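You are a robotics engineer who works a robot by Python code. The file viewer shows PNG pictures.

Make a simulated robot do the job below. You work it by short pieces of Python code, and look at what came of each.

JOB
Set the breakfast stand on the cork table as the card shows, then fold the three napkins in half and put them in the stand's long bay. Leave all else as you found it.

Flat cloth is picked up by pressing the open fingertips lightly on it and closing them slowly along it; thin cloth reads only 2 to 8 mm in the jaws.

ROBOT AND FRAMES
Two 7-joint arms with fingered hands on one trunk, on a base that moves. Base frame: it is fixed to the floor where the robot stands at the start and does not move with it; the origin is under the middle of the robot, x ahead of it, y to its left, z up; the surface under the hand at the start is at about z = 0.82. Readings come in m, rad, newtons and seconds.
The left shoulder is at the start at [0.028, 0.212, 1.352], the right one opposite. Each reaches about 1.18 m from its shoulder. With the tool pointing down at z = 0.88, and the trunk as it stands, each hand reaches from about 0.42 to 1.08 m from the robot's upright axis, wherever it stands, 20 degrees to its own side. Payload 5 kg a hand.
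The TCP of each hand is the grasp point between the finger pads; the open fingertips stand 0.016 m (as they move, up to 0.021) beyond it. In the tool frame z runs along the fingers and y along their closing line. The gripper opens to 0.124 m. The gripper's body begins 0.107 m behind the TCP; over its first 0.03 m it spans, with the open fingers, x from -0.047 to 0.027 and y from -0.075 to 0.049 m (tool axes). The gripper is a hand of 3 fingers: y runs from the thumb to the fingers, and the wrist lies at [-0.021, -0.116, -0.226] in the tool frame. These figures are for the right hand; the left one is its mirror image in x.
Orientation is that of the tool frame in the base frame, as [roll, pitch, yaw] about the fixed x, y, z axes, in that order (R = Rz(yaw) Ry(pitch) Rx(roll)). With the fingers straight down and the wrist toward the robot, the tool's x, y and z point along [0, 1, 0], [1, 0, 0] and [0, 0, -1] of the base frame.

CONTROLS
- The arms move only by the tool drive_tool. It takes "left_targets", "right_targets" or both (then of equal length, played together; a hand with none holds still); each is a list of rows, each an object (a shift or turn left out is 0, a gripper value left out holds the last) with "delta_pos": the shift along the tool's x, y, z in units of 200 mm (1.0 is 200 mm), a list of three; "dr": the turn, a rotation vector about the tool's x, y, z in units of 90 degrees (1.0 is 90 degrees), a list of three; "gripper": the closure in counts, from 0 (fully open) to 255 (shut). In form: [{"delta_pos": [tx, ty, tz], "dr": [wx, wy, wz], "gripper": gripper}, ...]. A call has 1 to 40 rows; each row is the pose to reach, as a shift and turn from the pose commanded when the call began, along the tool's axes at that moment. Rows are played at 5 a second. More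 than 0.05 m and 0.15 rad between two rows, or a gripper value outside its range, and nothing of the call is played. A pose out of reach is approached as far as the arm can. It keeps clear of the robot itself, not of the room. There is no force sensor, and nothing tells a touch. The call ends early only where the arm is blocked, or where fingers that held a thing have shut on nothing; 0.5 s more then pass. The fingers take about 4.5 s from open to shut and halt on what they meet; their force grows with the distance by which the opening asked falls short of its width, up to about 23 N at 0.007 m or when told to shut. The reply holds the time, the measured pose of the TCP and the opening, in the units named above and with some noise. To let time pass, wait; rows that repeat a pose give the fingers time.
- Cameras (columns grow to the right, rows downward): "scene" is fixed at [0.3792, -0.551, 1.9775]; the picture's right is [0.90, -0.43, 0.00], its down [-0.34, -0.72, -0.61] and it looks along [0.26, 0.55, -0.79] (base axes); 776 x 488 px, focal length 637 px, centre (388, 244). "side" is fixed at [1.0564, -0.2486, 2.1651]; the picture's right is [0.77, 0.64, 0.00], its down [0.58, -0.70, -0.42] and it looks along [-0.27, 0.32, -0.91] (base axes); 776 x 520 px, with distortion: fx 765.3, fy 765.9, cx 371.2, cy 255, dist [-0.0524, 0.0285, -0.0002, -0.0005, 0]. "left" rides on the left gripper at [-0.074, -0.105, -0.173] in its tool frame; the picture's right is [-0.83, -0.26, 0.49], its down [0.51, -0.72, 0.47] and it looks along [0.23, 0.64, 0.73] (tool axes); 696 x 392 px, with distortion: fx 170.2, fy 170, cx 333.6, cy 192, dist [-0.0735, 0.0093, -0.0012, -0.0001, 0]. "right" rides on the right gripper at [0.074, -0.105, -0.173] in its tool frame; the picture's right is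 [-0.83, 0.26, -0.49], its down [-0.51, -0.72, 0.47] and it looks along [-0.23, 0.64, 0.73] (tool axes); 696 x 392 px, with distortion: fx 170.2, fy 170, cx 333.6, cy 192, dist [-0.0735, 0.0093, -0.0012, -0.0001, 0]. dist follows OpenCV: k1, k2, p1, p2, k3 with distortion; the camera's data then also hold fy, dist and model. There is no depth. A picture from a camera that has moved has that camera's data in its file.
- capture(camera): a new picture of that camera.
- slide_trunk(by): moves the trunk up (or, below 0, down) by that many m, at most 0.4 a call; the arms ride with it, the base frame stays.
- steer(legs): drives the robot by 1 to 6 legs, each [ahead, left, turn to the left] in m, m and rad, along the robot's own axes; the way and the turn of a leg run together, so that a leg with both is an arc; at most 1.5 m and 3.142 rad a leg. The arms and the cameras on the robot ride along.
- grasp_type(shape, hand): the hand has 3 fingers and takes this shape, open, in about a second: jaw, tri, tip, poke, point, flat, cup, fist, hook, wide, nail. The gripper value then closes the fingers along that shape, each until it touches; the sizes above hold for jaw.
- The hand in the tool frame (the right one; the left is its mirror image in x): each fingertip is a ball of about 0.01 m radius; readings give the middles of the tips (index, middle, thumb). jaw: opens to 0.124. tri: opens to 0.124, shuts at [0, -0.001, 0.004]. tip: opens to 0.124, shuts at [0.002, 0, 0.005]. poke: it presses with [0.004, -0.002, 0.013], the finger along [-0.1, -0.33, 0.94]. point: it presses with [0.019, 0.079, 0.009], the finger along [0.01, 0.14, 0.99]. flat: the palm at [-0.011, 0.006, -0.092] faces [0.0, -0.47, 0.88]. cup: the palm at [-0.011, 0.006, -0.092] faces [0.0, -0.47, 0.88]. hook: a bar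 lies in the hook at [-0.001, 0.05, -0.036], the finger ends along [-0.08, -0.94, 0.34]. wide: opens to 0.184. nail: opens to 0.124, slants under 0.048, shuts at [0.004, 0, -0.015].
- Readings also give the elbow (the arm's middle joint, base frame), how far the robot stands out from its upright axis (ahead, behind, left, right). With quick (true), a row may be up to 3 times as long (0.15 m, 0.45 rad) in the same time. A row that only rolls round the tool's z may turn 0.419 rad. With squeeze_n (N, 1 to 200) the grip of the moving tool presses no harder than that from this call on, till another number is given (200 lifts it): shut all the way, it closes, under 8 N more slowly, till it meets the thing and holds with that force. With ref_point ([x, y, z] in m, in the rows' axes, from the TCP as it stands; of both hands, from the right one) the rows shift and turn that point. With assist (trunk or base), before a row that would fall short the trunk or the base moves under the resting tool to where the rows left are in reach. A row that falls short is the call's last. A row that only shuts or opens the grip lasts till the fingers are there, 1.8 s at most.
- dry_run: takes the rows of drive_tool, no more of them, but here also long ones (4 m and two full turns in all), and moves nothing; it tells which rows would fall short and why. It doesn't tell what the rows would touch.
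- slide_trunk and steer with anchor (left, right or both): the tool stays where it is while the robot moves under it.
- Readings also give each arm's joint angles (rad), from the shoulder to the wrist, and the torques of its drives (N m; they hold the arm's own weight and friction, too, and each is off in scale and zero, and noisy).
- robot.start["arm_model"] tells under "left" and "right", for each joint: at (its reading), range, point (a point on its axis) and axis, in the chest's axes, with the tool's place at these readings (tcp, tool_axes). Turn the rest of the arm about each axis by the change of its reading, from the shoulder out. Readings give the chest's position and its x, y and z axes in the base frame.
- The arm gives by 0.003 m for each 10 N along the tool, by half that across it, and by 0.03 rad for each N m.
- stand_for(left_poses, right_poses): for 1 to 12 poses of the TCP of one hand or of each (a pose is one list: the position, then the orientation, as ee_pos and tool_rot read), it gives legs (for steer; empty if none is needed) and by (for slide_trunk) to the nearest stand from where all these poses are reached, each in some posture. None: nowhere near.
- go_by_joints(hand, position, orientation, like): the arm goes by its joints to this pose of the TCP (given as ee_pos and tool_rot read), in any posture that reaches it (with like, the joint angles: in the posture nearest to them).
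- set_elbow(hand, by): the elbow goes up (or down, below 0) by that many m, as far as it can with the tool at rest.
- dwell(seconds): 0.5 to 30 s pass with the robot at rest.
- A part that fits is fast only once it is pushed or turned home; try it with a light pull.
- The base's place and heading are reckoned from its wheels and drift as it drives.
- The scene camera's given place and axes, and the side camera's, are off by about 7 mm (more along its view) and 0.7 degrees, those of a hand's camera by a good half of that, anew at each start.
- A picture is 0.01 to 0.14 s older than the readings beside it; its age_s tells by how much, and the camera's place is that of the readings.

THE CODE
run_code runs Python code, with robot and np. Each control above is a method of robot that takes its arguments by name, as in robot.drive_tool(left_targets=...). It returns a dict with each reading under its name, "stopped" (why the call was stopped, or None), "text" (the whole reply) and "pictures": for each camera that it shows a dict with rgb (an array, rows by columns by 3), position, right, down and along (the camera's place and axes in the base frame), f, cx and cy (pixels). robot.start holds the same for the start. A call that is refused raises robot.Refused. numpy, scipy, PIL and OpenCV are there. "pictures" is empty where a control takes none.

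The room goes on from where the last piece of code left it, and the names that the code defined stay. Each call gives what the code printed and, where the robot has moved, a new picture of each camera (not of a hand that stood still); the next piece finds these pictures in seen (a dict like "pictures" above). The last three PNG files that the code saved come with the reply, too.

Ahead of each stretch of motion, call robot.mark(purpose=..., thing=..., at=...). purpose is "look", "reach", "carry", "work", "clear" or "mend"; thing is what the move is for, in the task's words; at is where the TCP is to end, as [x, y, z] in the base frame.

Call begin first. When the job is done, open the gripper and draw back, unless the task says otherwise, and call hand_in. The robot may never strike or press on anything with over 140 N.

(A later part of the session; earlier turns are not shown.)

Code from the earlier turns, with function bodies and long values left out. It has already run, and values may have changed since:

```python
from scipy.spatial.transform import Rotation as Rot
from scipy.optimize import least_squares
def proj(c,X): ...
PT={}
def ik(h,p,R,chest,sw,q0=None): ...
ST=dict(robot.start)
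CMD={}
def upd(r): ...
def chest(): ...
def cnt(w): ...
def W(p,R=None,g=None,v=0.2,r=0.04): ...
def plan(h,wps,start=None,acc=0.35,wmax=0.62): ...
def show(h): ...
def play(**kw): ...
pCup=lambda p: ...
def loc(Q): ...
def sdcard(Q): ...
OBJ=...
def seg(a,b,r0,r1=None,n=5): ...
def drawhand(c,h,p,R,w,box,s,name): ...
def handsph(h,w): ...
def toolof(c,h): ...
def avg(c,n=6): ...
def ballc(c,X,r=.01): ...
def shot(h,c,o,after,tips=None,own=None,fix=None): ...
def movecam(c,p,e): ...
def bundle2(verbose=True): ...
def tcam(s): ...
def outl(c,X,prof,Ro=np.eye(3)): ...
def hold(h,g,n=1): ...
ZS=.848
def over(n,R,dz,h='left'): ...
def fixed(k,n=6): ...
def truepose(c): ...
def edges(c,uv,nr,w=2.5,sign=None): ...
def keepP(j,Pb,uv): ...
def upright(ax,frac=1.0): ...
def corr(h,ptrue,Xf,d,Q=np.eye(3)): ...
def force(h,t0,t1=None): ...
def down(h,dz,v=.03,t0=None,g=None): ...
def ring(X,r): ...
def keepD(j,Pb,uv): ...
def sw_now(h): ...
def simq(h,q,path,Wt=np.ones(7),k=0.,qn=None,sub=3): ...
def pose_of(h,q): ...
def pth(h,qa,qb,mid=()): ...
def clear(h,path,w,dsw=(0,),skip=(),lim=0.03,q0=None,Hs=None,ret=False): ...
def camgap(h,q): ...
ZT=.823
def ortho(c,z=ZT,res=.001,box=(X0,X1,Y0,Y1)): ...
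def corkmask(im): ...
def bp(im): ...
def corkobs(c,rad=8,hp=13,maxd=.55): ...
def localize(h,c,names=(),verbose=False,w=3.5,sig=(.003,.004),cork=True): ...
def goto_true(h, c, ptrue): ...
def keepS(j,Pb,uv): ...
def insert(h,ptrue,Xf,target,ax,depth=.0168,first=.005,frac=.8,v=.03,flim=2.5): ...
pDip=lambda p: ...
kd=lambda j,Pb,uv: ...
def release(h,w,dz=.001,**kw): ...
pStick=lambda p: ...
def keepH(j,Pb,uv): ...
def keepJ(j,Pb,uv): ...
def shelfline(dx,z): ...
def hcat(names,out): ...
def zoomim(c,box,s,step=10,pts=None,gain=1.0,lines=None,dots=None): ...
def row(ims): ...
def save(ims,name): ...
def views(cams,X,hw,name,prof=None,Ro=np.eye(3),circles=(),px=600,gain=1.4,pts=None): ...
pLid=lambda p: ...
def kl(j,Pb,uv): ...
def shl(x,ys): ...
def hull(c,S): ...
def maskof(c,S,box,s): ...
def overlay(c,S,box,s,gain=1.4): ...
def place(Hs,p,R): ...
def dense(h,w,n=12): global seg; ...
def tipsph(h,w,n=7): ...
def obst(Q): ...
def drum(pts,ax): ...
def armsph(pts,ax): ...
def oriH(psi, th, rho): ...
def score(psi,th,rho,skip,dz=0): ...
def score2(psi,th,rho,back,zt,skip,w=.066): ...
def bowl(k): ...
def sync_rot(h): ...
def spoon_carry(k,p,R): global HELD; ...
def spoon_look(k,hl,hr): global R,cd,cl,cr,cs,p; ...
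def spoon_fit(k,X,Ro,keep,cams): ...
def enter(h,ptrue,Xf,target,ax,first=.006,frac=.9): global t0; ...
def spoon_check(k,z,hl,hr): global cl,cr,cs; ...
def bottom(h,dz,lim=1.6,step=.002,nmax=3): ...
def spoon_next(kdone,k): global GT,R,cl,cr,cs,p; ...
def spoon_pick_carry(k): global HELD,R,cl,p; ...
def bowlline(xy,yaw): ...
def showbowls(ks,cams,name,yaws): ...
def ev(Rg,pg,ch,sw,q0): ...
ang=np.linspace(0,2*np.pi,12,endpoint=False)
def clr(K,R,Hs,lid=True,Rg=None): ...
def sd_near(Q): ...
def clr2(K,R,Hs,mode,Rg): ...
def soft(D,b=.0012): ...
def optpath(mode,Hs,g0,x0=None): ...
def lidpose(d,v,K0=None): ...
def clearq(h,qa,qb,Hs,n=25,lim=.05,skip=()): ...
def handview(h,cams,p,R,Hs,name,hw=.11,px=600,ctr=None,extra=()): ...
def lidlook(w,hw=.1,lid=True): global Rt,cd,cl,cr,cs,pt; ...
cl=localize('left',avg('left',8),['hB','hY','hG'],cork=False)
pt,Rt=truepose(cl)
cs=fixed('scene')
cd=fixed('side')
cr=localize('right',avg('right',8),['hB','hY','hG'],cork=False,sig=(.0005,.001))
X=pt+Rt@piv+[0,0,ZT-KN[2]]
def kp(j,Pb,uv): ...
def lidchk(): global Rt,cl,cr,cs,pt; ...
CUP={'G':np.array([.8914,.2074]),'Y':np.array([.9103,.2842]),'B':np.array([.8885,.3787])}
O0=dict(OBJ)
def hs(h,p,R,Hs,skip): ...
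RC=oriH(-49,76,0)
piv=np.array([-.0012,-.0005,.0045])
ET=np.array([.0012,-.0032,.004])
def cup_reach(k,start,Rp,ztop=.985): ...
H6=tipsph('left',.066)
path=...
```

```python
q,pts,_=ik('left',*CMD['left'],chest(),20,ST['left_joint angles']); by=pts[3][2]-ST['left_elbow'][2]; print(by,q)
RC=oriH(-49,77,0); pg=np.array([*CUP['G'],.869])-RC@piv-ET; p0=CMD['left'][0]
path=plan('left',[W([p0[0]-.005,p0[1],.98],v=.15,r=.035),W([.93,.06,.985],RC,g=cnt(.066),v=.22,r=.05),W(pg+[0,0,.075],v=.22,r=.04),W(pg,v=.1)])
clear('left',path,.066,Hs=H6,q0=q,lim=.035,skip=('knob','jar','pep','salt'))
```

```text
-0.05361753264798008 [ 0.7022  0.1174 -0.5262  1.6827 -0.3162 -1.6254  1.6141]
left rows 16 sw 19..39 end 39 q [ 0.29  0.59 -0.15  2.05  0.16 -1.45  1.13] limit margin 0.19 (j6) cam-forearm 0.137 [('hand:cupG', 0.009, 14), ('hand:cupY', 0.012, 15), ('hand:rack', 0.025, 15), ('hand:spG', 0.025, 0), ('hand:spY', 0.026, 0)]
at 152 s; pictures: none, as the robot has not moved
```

```python
robot.mark(purpose='reach',thing='green cup',at=[float(v) for v in pg])
r=upd(robot.set_elbow(hand='left',by=-.04)); show('left'); print(sw_now('left'))
clear('left',path,.066,Hs=H6,lim=.035,skip=('knob','jar','pep','salt'))
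r=play(left=path); print(sw_now('left'))
def cuplook(X,holes=(),cork=True,hw=.06):
    global cl,cr,cs,cd,pt,Rt
    cl=localize('left',avg('left',8),holes,cork=cork); pt,Rt=truepose(cl); cs=fixed('scene'); cd=fixed('side'); cr=localize('right',avg('right',8),[h for h in('hB','hY','hG') if h in FREE],cork=False,sig=(.0005,.001))
    X=np.array(X); print('pinch',pt+Rt@piv,'cup in tool',Rt.T@(X+[0,0,.046]-pt))
    views([cl,cr,cs,cd],X+[0,0,.03],hw,'a.png',(X,pCup([.02,.024,.056])),px=480,circles=[(X+[0,0,.056],.021)])
FREE=['hB','hY','hG']
cuplook([*CUP['G'],ZT])
```

```text
left pos [ 1.0466 -0.0677  0.9049] err mm [ 0.2  0.5 -0.5] rot err [-0.003  0.004 -0.002] w 0.0281 elbow [0.5591, 0.1451, 0.9561] q [0.754, 0.195, -0.623, 1.679, -0.22, -1.651, 1.709] t 152.9
27.400229856997136
left rows 16 sw 27..49 end 49 q [ 0.33  0.73 -0.27  2.04  0.22 -1.42  1.28] limit margin 0.19 (j6) cam-forearm 0.142 [('hand:cupG', 0.009, 14), ('hand:cupY', 0.012, 15), ('hand:rack', 0.025, 15), ('hand:spG', 0.025, 0), ('hand:spY', 0.026, 0)]
left pos [0.8892 0.213  0.8698] err mm [0.1 0.4 0.7] rot err [ 0.003  0.007 -0.   ] w 0.0657 elbow [0.3681, 0.3811, 0.9921] q [0.33, 0.723, -0.265, 2.042, 0.218, -1.429, 1.267] t 156.6
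49.34341441873601
left e [ 0.0019 -0.0028  0.0031  0.0019 -0.0039  0.0005] holes 0 [] cork 70 0.19
right e [-0.0041  0.0064  0.0001  0.0025  0.0008 -0.0038] holes 3 [0.05 0.08 0.05] cork 0 
pinch [0.8924 0.2076 0.8684] cup in tool [-0.0008 -0.0014  0.0038]
at 157 s; pictures: scene, left, side, a.png
```

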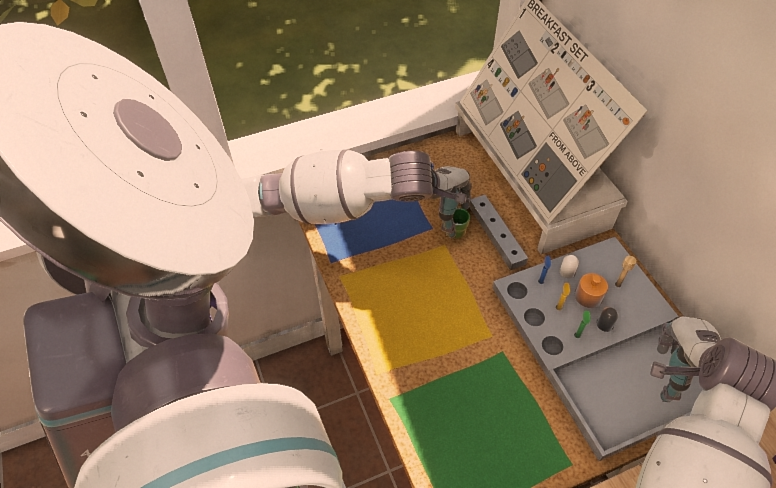

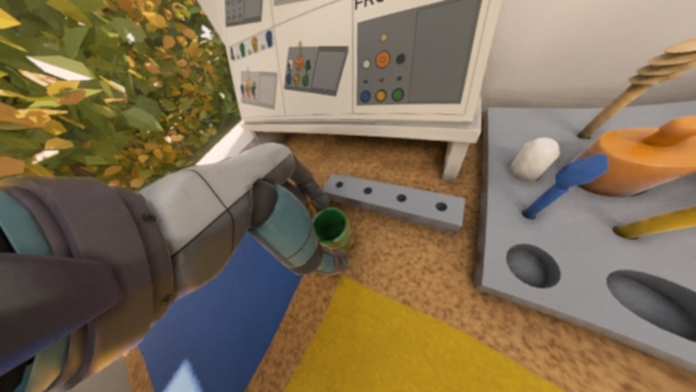

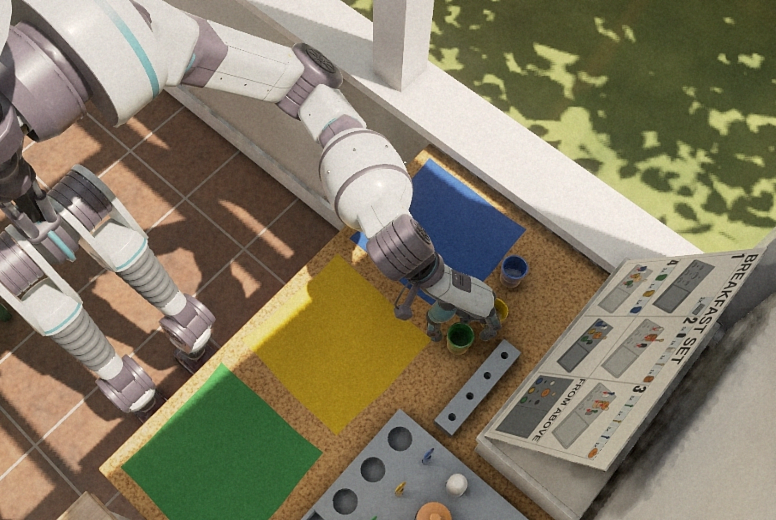

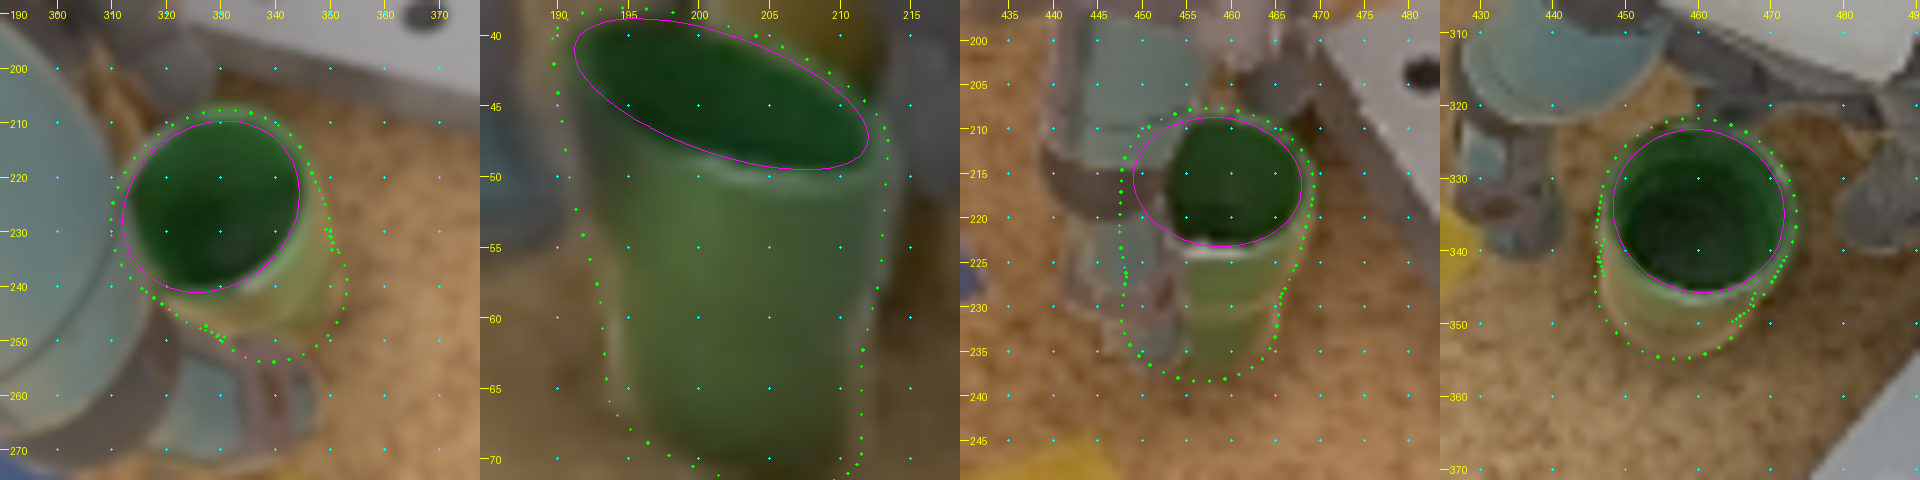

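```python
r=play(left=hold('left',255,2),squeeze_n=9); print(ST['left_fingertips'])
cuplook([*CUP['G'],ZT])
def cup_carry(k):
    p0,R0_=CMD['left']; ph=np.array([*PT['h'+k][:2],ZS+.007+.046])-RC@cin-EH
    return plan('left',[W(p0+[0,0,.09],v=.15,r=.04),W(ph+[-.012,0,.07],RC,v=.22,r=.035),W(ph,v=.08)]),ph
EH=np.array([.001,-.003,.0035]); cin=Rt.T@(np.array([*CUP['G'],ZT+.046])-pt); OBJ.pop('cupG')
path,ph=cup_carry('G'); clear('left',path,.048,Hs=tipsph('left',.048),lim=.03)
def cupclr(path):
    best=(9,)
    for i,(p,R,_) in enumerate(path):
        c=p+EH+R@cin; S=np.array([[*(c+[0,0,dz]),.024] for dz in(-.025,-.01)]+[[*(c+[.014*np.cos(a),.014*np.sin(a),-.04]),.007] for a in ang]+[[*(c+[.02*np.cos(a),.02*np.sin(a),.007]),.004] for a in ang])
        for k,d in obst(S[:,:3]).items():
            if k not in('table','stand'): best=min(best,(round(float((d-S[:,3]).min()),3),k,i))
    print('cup clearance',best)
cupclr(path)
```

```text
left pos [0.889  0.2131 0.8692] err mm [-0.1  0.5  0.1] rot err [0.004 0.006 0.002] w 0.0435 elbow [0.3681, 0.3811, 0.9921] q [0.33, 0.723, -0.265, 2.042, 0.216, -1.429, 1.267] t 158.7
[[-0.001, 0.0286, 0.0038], [0.013, -0.0052, -0.0662], [0.0002, -0.0322, 0.0031]]
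left e [ 0.0019 -0.0029  0.003   0.0012 -0.0037  0.0005] holes 0 [] cork 71 0.17
right e [-0.0042  0.0064  0.0001  0.0025  0.0009 -0.0038] holes 3 [0.01 0.02 0.05] cork 0 
pinch [0.8924 0.2077 0.8678] cup in tool [-0.001  -0.0015  0.0033]
left rows 17 sw 30..49 end 30 q [ 0.69  0.24 -0.77  1.93 -0.14 -1.82  1.48] limit margin 0.06 (j6) cam-forearm 0.137 [('hand:spY', 0.016, 16), ('hand:cupY', 0.017, 0), ('hand:spG', 0.018, 16)]
cup clearance (0.023, 'spG', 16)
at 159 s; pictures: scene, left, side, a.png
```

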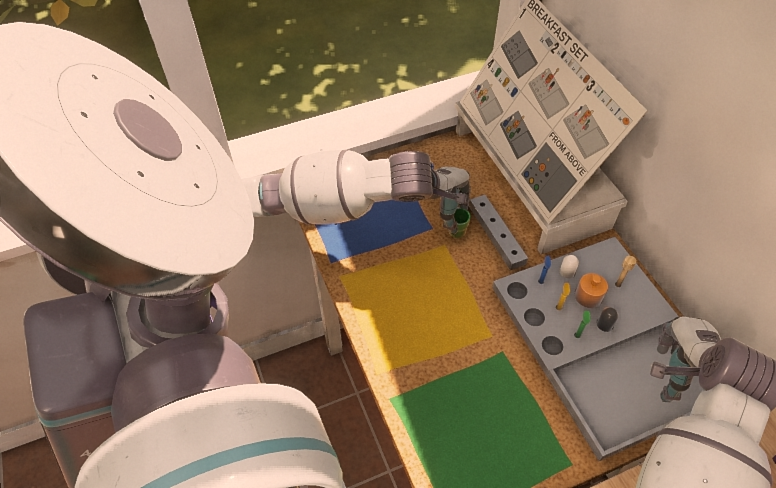

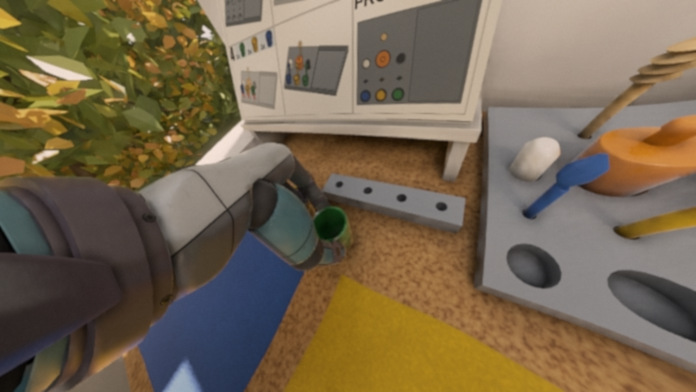

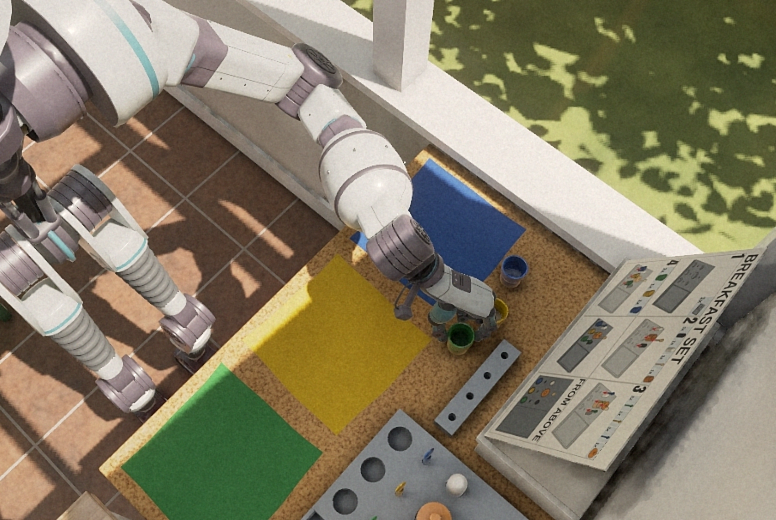

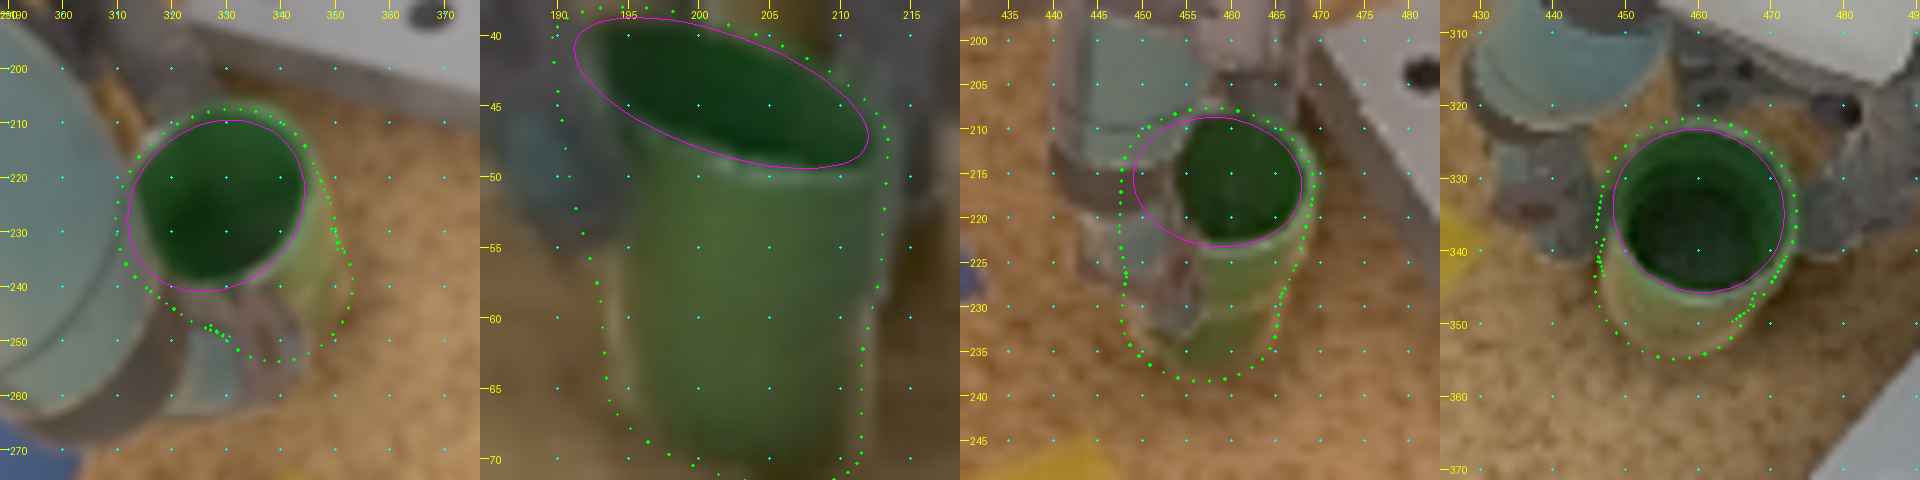

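```python
def cup_carry(k,top=.055):
    p0,R0_=CMD['left']; ph=np.array([*PT['h'+k][:2],ZS+.007+.046])-RC@cin-EH
    return plan('left',[W([p0[0]-.005,p0[1],ph[2]+top],v=.15,r=.04),W(ph+[-.02,0,top],RC,v=.22,r=.035),W(ph,v=.08)]),ph
path,ph=cup_carry('G'); clear('left',path,.048,Hs=tipsph('left',.048),lim=.03); cupclr(path)
robot.mark(purpose='carry',thing='green cup',at=[float(v) for v in ph-[0,0,.024]])
r=play(left=path); print(sw_now('left'))
def cuphover(k):
    global cl,cr,cs,cd,pt,Rt,X
    hs_=[h for h in FREE if h!='h'+k]+['hD0'][:0]
    cl=localize('left',avg('left',8),hs_,cork=True); pt,Rt=truepose(cl); cs=fixed('scene'); cd=fixed('side'); cr=localize('right',avg('right',8),hs_,cork=False,sig=(.0003,.0005))
    X=pt+Rt@cin-[0,0,.046]; print(X,X-PT['h'+k])
    views([cl,cr,cs],X+[0,0,.025],.06,'a.png',(X,pCup([.02,.024,.056])),circles=[(X+[0,0,.056],.021),(PT['h'+k],.0215)])
cuphover('G')
```

```text
left rows 16 sw 29..49 end 29 q [ 0.68  0.24 -0.77  1.93 -0.15 -1.82  1.47] limit margin 0.08 (j6) cam-forearm 0.138 [('hand:spY', 0.016, 15), ('hand:cupY', 0.017, 0), ('hand:spG', 0.018, 15)]
cup clearance (0.023, 'spG', 15)
left pos [ 0.9162 -0.1336  0.9005] err mm [-0.2  0.1  0.1] rot err [-0.001  0.009 -0.003] w 0.0435 elbow [0.527, 0.1593, 0.939] q [0.682, 0.234, -0.763, 1.925, -0.141, -1.819, 1.464] t 162.4
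29.535915334667873
left e [ 0.0007 -0.0029  0.0056  0.0019 -0.0053 -0.0026] holes 0 [] cork 41 0.17
[ 0.9177 -0.1396  0.8569] [ 0.0003 -0.0006  0.0089]
at 162 s; pictures: scene, left, side, a.png
```

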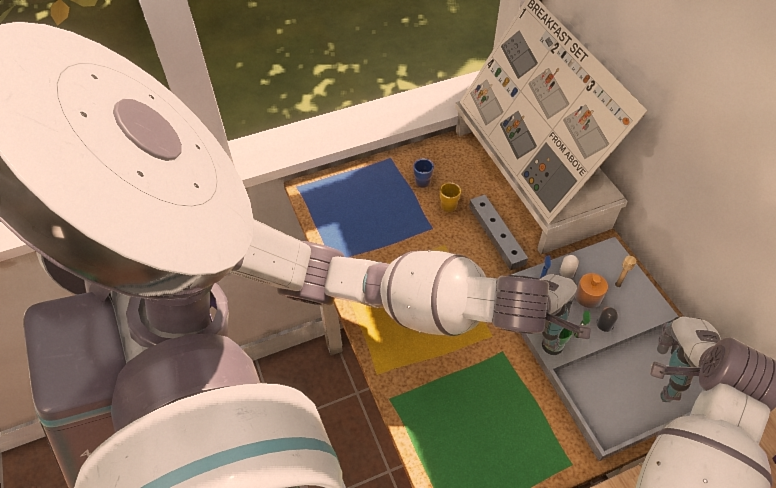

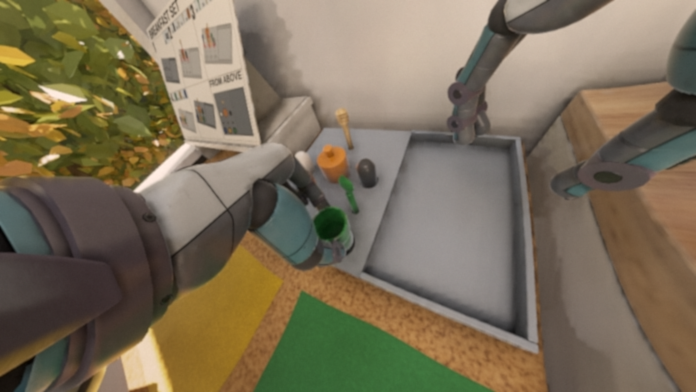

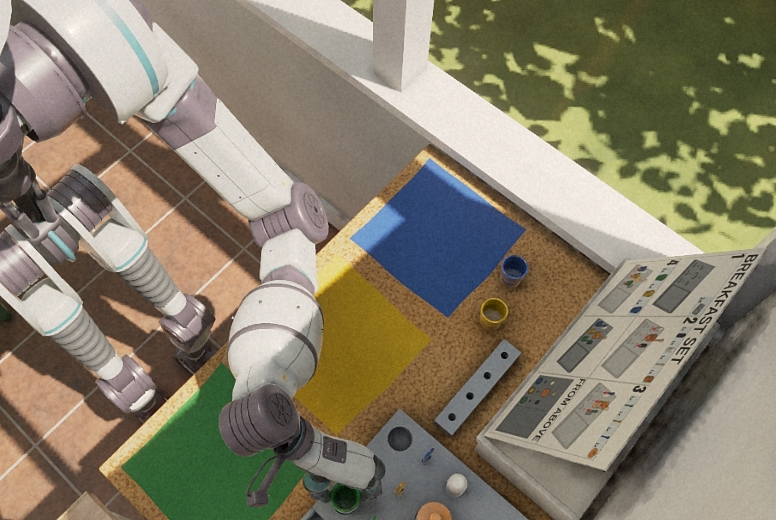

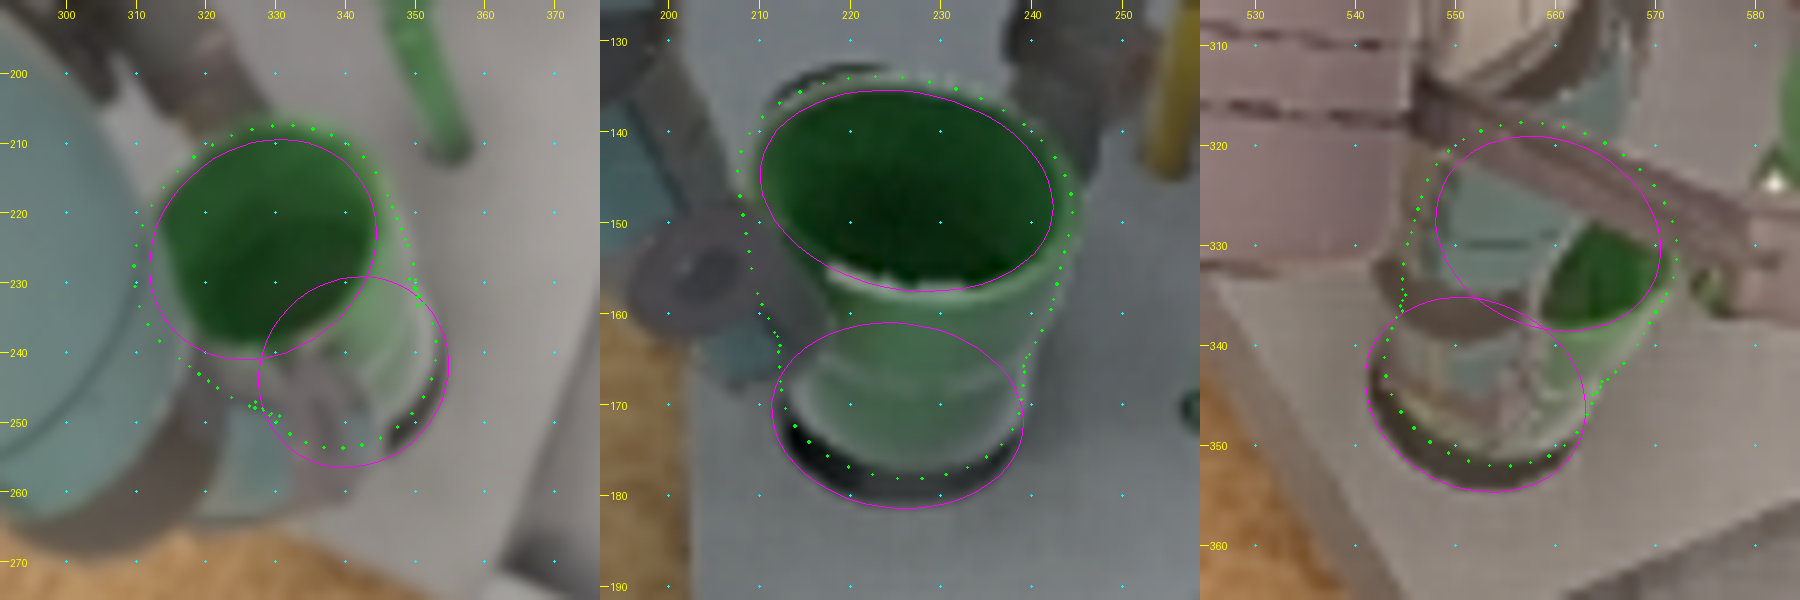

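```python
def cupfit(X,cams,masks,tilt=.05,name='a.png',rb=None):
    # foot circle (bright against the dark hole) and inner rim (dark inside)
    x=np.zeros(7); X=np.array(X); a=np.linspace(0,2*np.pi,72,endpoint=False); U=np.c_[np.cos(a),np.sin(a),0*a]
    def model(x):
        R_=Rot.from_rotvec([x[3],x[4],0]).as_matrix(); return (U*(.02+x[5]))@R_.T+X+x[:3],(U*(.021+x[6])+[0,0,.056])@R_.T+X+x[:3]
    for it in range(4):
        D=[]
        for j,c in enumerate(cams):
            for t,P_ in enumerate(model(x)):
                uv=proj(c,P_); tg=np.roll(uv,-1,0)-np.roll(uv,1,0); nr=np.c_[tg[:,1],-tg[:,0]]; nr/=np.linalg.norm(nr,axis=1)[:,None]; nr*=np.sign(((uv-uv.mean(0))*nr).sum(1))[:,None]
                m=masks(j,t,uv,nr)
                if m is None or not m.any(): continue
                e,g=edges(c,uv[m],nr[m],2.2 if it==0 else 1.3,-1 if t==0 else 1); D.append((c,t,m,e,nr[m],np.clip((g-2)/8,0,1),j))
        def f(x,split=False):
            M=model(x); r=[((proj(c,M[t][m])-e)*nr).sum(1)*w for c,t,m,e,nr,w,j in D]
            return r if split else np.concatenate(r+[[x[2]/.002*.5,x[3]/tilt*.5,x[4]/tilt*.5,x[5]/.0004*.5,x[6]/.0004*.5]])
        x=least_squares(f,x,loss='cauchy',f_scale=.4,x_scale=.001).x
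    R_=Rot.from_rotvec([x[3],x[4],0]).as_matrix(); print('foot',X+x[:3],'axis',R_[:,2],'dr',x[5:],[np.median(np.abs(r)).round(2) for r in f(x,True)])
    ims=[]
    for j,c in enumerate(cams):
        uv=proj(c,X+[0,0,.025])[0]; k=int(.055*c['f']/np.linalg.norm(X-c['position']))+1; b=(int(uv[0])-k,int(uv[1])-k,int(uv[0])+k,int(uv[1])+k)
        ims.append(zoomim(c,b,560/(2*k),100,None,1.4,[proj(c,P_) for P_ in model(x)],np.vstack([d[3][d[5]>.3] for d in D if d[6]==j]+[np.zeros((1,2))])))
    save(ims,name); return X+x[:3],R_
def mk(j,t,uv,nr):
    u,v=uv.T
    if j==0: return (nr@[.85,.5]>.75) if t==0 else (nr@[.75,-.65]>-.15)
    if j==1: return (nr[:,1]>.3) if t==0 else (nr@[-.8,.6]<.6)
    if j==2: return (nr@[0,1]>.6) if t==0 else None
Xf,Rf=cupfit(X,[cl,cr,cs],mk); print((PT['hG']-Xf)*1000)
```

```text
foot [ 0.9185 -0.1394  0.8584] axis [ 0.014  -0.0088  0.9999] dr [-0.0002 -0.0001] [np.float64(0.06), np.float64(0.2), np.float64(0.06), np.float64(0.22), np.float64(0.11)]
[ -1.1496   0.381  -10.4792]
at 162 s; pictures: a.png
```

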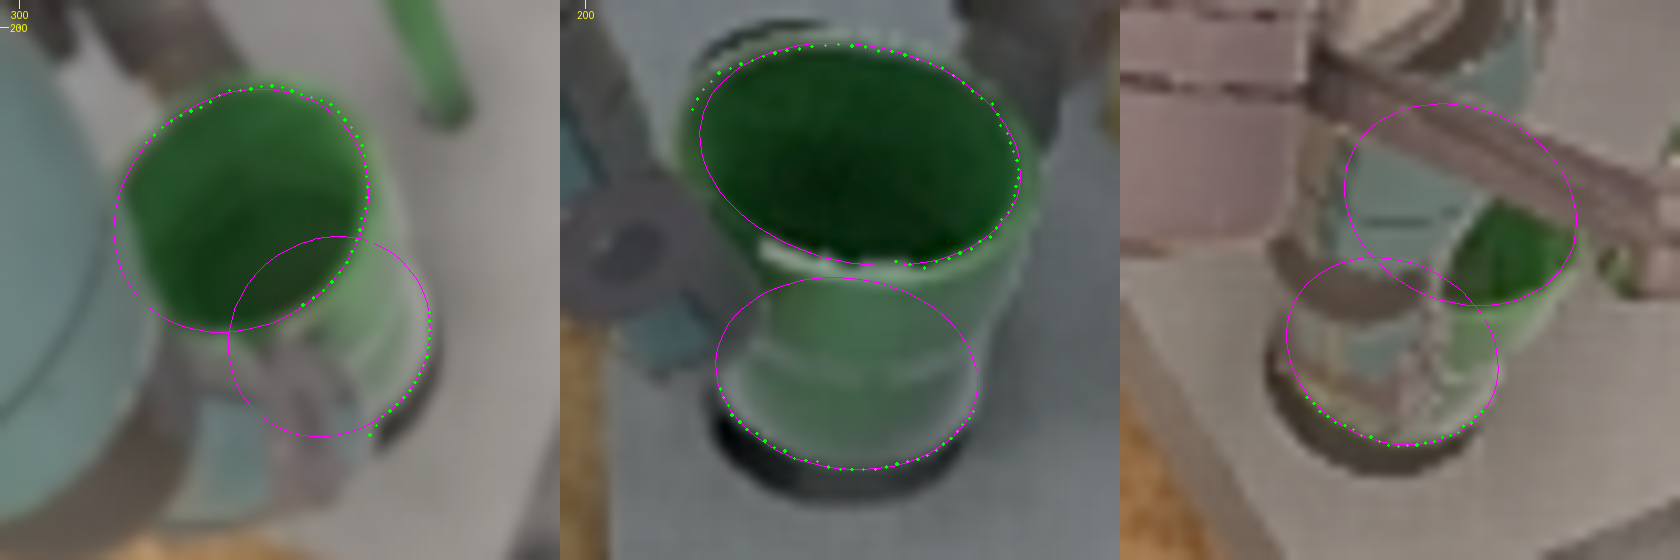

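```python
def seat(k,Xf,Rf):
    F=enter('left',pt,Xf,PT['h'+k],Rf[:,2],first=.006)
    if F[2]>3: print('resisting'); return False
    F=bottom('left',.012,lim=2,nmax=2); return True
ok=seat('G',Xf,Rf)
def cupchk(k):
    global cl,cr,cs,cd
    cl=localize('left',avg('left',8),[],cork=True); cs=fixed('scene'); cd=fixed('side'); cr=localize('right',avg('right',8),[],cork=False)
    X=np.array([*PT['h'+k][:2],.831]); views([cl,cr,cs],X+[0,0,.035],.06,'a.png',(X,pCup([.02,.024,.056])),circles=[(X+[0,0,.056],.021),(PT['h'+k],.0215)])
cupchk('G')
```

```text
left pos [ 0.9148 -0.1324  0.8839] err mm [ 0.2  0.5 -0. ] rot err [ 0.001  0.005 -0.004] w 0.0421 elbow [0.515, 0.1632, 0.934] q [0.656, 0.243, -0.768, 1.918, -0.159, -1.773, 1.482] t 163.6
   F at entry [-0.   0.2 -0.5]
left pos [ 0.9141 -0.1329  0.8737] err mm [-0.5  0.   1.8] rot err [-0.     0.003 -0.004] w 0.0426 elbow [0.5099, 0.1629, 0.9311] q [0.644, 0.244, -0.77, 1.906, -0.169, -1.752, 1.489] t 164.5
   F [2.7 0.2 1.8] [[-0.0014, 0.03, 0.0038], [0.012, -0.0037, -0.0706], [-0.0002, -0.0327, 0.0037]]
left pos [ 0.9141 -0.1329  0.8732] err mm [-0.5  0.   3.3] rot err [-0.     0.003 -0.004] w 0.0428 elbow [0.509, 0.163, 0.9309] q [0.642, 0.244, -0.771, 1.906, -0.169, -1.751, 1.491] t 164.9
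   F [ 0.7 -0.   6.5] [[-0.0014, 0.03, 0.0038], [0.012, -0.0037, -0.0706], [-0.0002, -0.0327, 0.0037]]
left e [ 0.0009 -0.0032  0.0055  0.0013 -0.0049 -0.0033] holes 0 [] cork 37 0.16
at 165 s; pictures: scene, left, side, a.png
```

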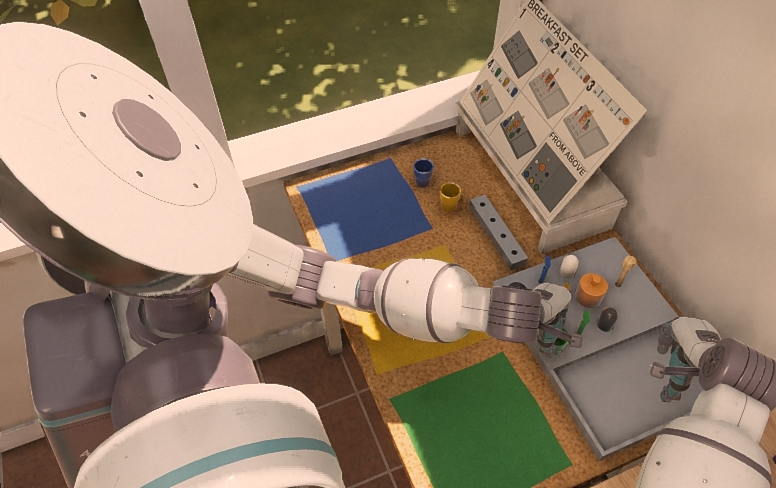

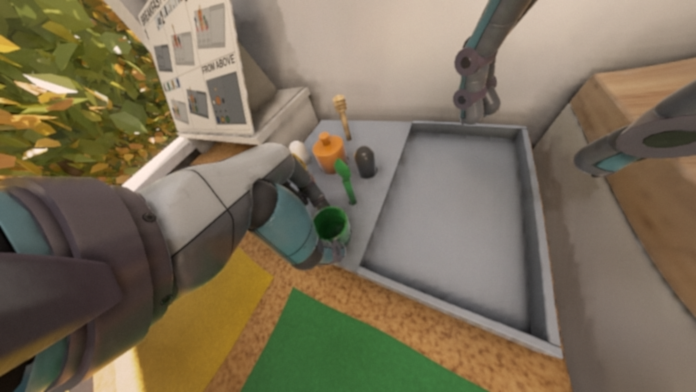

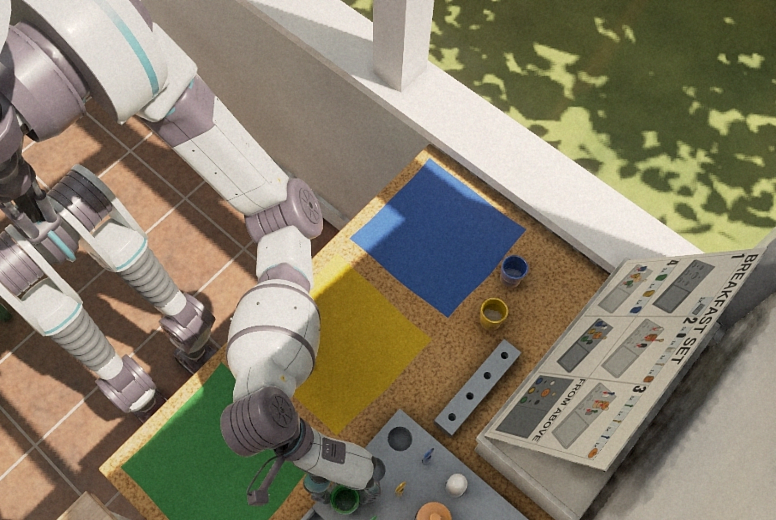

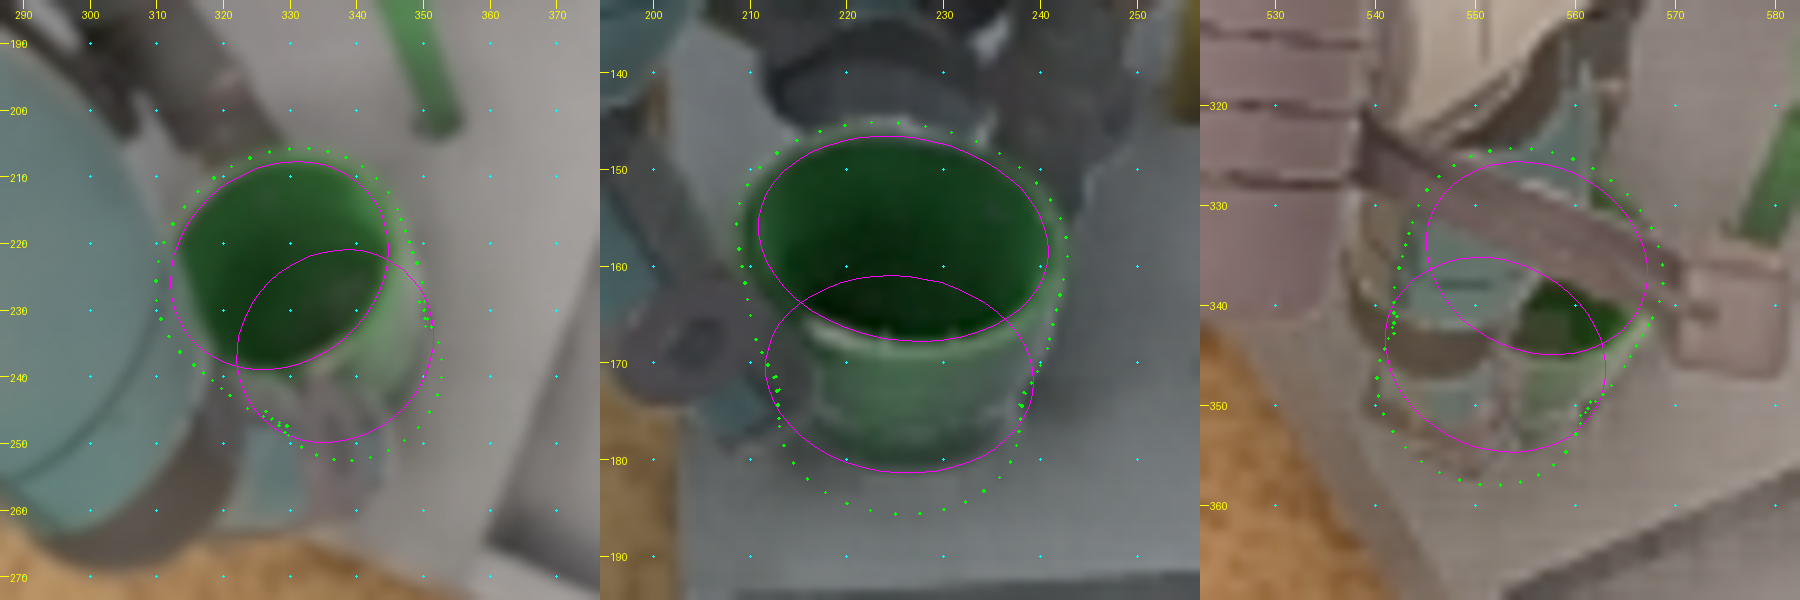

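```python
FREE.remove('hG'); OBJ['cupG']=[*PT['hG'][:2],.0245,.8875]
def cup_reach(k,Rp,start):
    p0=start[0]; pg=np.array([*CUP[k],.869])-Rp@piv-ET
    return plan('left',[W([p0[0]-.003,p0[1],.93],v=.12,r=.02),W(pg+[-.01,0,.07],Rp,g=cnt(.066),v=.22,r=.035),W(pg,v=.1)],start=start),pg
ET=np.array([.0018,-.003,.0035])
st=(CMD['left'][0]+[0,0,.003],CMD['left'][1])
for psi in (-49,-35,-20):
    path,pg=cup_reach('Y',oriH(psi,77,0),st); print(psi,end=' '); clear('left',path,.066,Hs=tipsph('left',.062),lim=.035)
```

```text
-49 left rows 18 sw 29..54 end 54 q [ 0.31  0.81 -0.19  1.94  0.33 -1.3   1.21] limit margin 0.16 (j6) cam-forearm 0.142 [('hand:cupY', 0.007, 16), ('hand:cupG', 0.007, 0), ('hand:spY', 0.01, 3), ('hand:spB', 0.014, 5), ('hand:stand', 0.021, 0), ('hand:spG', 0.021, 0), ('arm:post', 0.023, 13), ('hand:cupB', 0.03, 17)]
-35 left rows 18 sw 29..48 end 48 q [ 0.35  0.72 -0.2   1.95  0.17 -1.48  1.39] limit margin 0.15 (j6) cam-forearm 0.142 [('hand:cupG', 0.007, 0), ('hand:cupY', 0.008, 17), ('hand:spY', 0.01, 3), ('hand:spB', 0.016, 5), ('hand:stand', 0.021, 0), ('hand:spG', 0.021, 0), ('hand:cupB', 0.027, 17)]
-20 left rows 18 sw 29..42 end 42 q [ 0.4   0.63 -0.21  1.93  0.03 -1.67  1.55] limit margin 0.12 (j6) cam-forearm 0.141 [('hand:cupY', 0.007, 17), ('hand:cupG', 0.007, 0), ('hand:spY', 0.01, 3), ('hand:spB', 0.018, 5), ('hand:stand', 0.021, 0), ('hand:spG', 0.021, 0), ('hand:cupB', 0.026, 17)]
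at 165 s; pictures: none, as the robot has not moved
```

```python
def cup_reach(k,Rp,start):
    p0=start[0]; pg=np.array([*CUP[k],.869])-Rp@piv-ET
    return plan('left',[W([p0[0]-.003,p0[1],.912],v=.12,r=.012),W([p0[0]-.03,p0[1]+.05,.94],v=.2,r=.03),W(pg+[-.008,0,.07],Rp,g=cnt(.066),v=.22,r=.035),W(pg,v=.1)],start=start),pg
robot.mark(purpose='clear',thing='green cup',at=[.911,-.133,.912])
release('left',.06,dz=.003)
path,pg=cup_reach('Y',oriH(-40,77,0),CMD['left']); clear('left',path,.066,Hs=tipsph('left',.062),lim=.03)
robot.mark(purpose='reach',thing='yellow cup',at=[float(v) for v in pg])
r=play(left=path); print(sw_now('left')); cuplook([*CUP['Y'],ZT])
```

```text
left pos [ 0.9139 -0.1328  0.8735] err mm [-0.7  0.1  0.6] rot err [ 0.001  0.005 -0.004] w 0.0598 elbow [0.5099, 0.163, 0.931] q [0.644, 0.243, -0.77, 1.908, -0.169, -1.754, 1.489] t 166.7
left rows 17 sw 29..50 end 50 q [ 0.33  0.75 -0.19  1.95  0.23 -1.42  1.33] limit margin 0.14 (j6) cam-forearm 0.141 [('hand:cupY', 0.008, 16), ('hand:cupG', 0.008, 0), ('hand:spY', 0.012, 0), ('hand:spG', 0.021, 0), ('hand:stand', 0.022, 0), ('hand:cupB', 0.027, 16)]
left pos [0.9066 0.289  0.8697] err mm [-0.6  0.   0.1] rot err [-0.001  0.007 -0.004] w 0.0641 elbow [0.3692, 0.3959, 1.0051] q [0.339, 0.759, -0.197, 1.951, 0.237, -1.424, 1.325] t 170.5
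51.19592871702901
left e [ 0.002  -0.0032  0.0025  0.003  -0.0026  0.0007] holes 0 [] cork 100 0.19
right e [-0.0041  0.0063  0.      0.0024  0.0008 -0.0038] holes 2 [0.04 0.03] cork 0 
pinch [0.9106 0.2835 0.8681] cup in tool [-0.0008 -0.0001  0.0034]
at 171 s; pictures: scene, left, side, a.png
```

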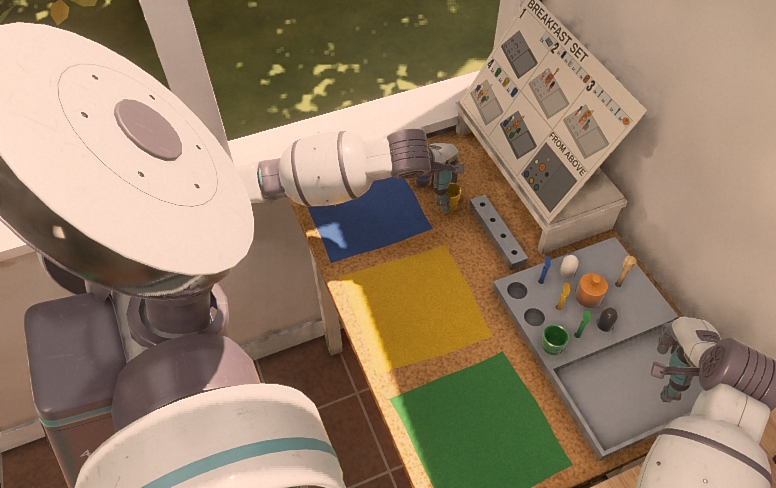

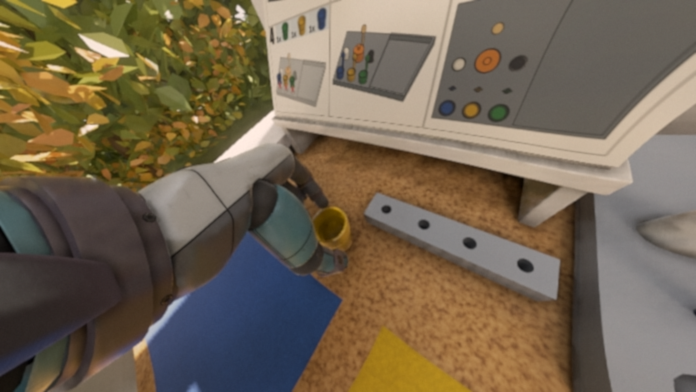

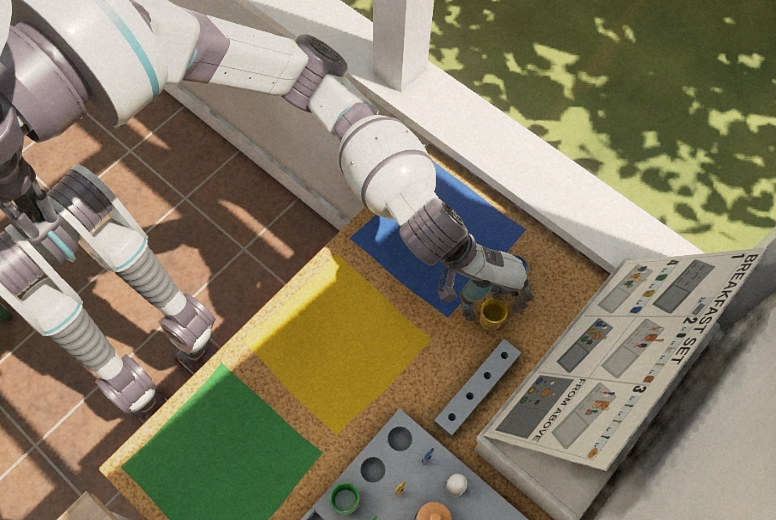

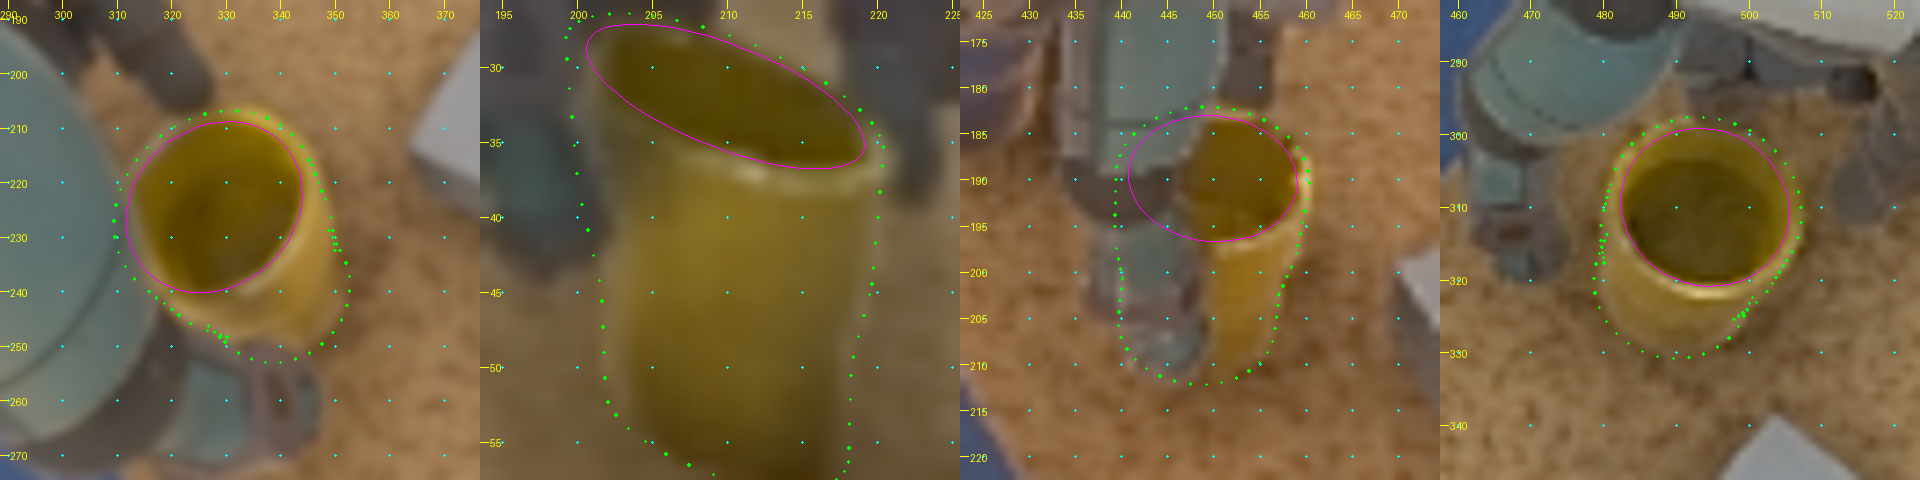

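```python
r=play(left=hold('left',255,2),squeeze_n=9); print(ST['left_fingertips'])
cin=np.array([-.0008,-.0006,.0030]); OBJ.pop('cupY'); EH=np.array([.002,-.0035,.0055])
if .038<ST['left_gripper_width']<.05:
    path,ph=cup_carry('Y'); q,b=clear('left',path,.048,Hs=tipsph('left',.048),lim=.03,ret=True); cupclr(path)
    if min(v[0] for v in b.values())>.008:
        robot.mark(purpose='carry',thing='yellow cup',at=[float(v) for v in ph-[0,0,.024]])
        r=play(left=path); print(sw_now('left')); cuphover('Y')
```

```text
left pos [0.9069 0.2892 0.8696] err mm [-0.3  0.2 -0. ] rot err [-0.001  0.004 -0.003] w 0.0405 elbow [0.3692, 0.3959, 1.0051] q [0.337, 0.759, -0.197, 1.951, 0.237, -1.422, 1.325] t 172.6
[[-0.0011, 0.029, 0.0044], [0.0139, -0.005, -0.0645], [-0.0003, -0.031, 0.0026]]
left rows 16 sw 33..51 end 33 q [ 0.65  0.36 -0.7   1.99 -0.07 -1.77  1.45] limit margin 0.13 (j6) cam-forearm 0.140 [('hand:spB', 0.016, 15), ('hand:spY', 0.018, 15), ('hand:cupG', 0.022, 15)]
cup clearance (0.021, 'cupG', 14)
left pos [ 0.9166 -0.0642  0.8978] err mm [-0.5 -0.  -0.4] rot err [0.001 0.009 0.   ] w 0.0405 elbow [0.5071, 0.2149, 0.945] q [0.648, 0.351, -0.696, 1.984, -0.068, -1.775, 1.442] t 176.2
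33.48404791596494
left e [ 0.0012 -0.0029  0.0049  0.0007 -0.0038 -0.0018] holes 0 [] cork 34 0.13
[ 0.9188 -0.0693  0.8538] [-0.0007 -0.0001  0.0058]
at 176 s; pictures: scene, left, side, a.png
```

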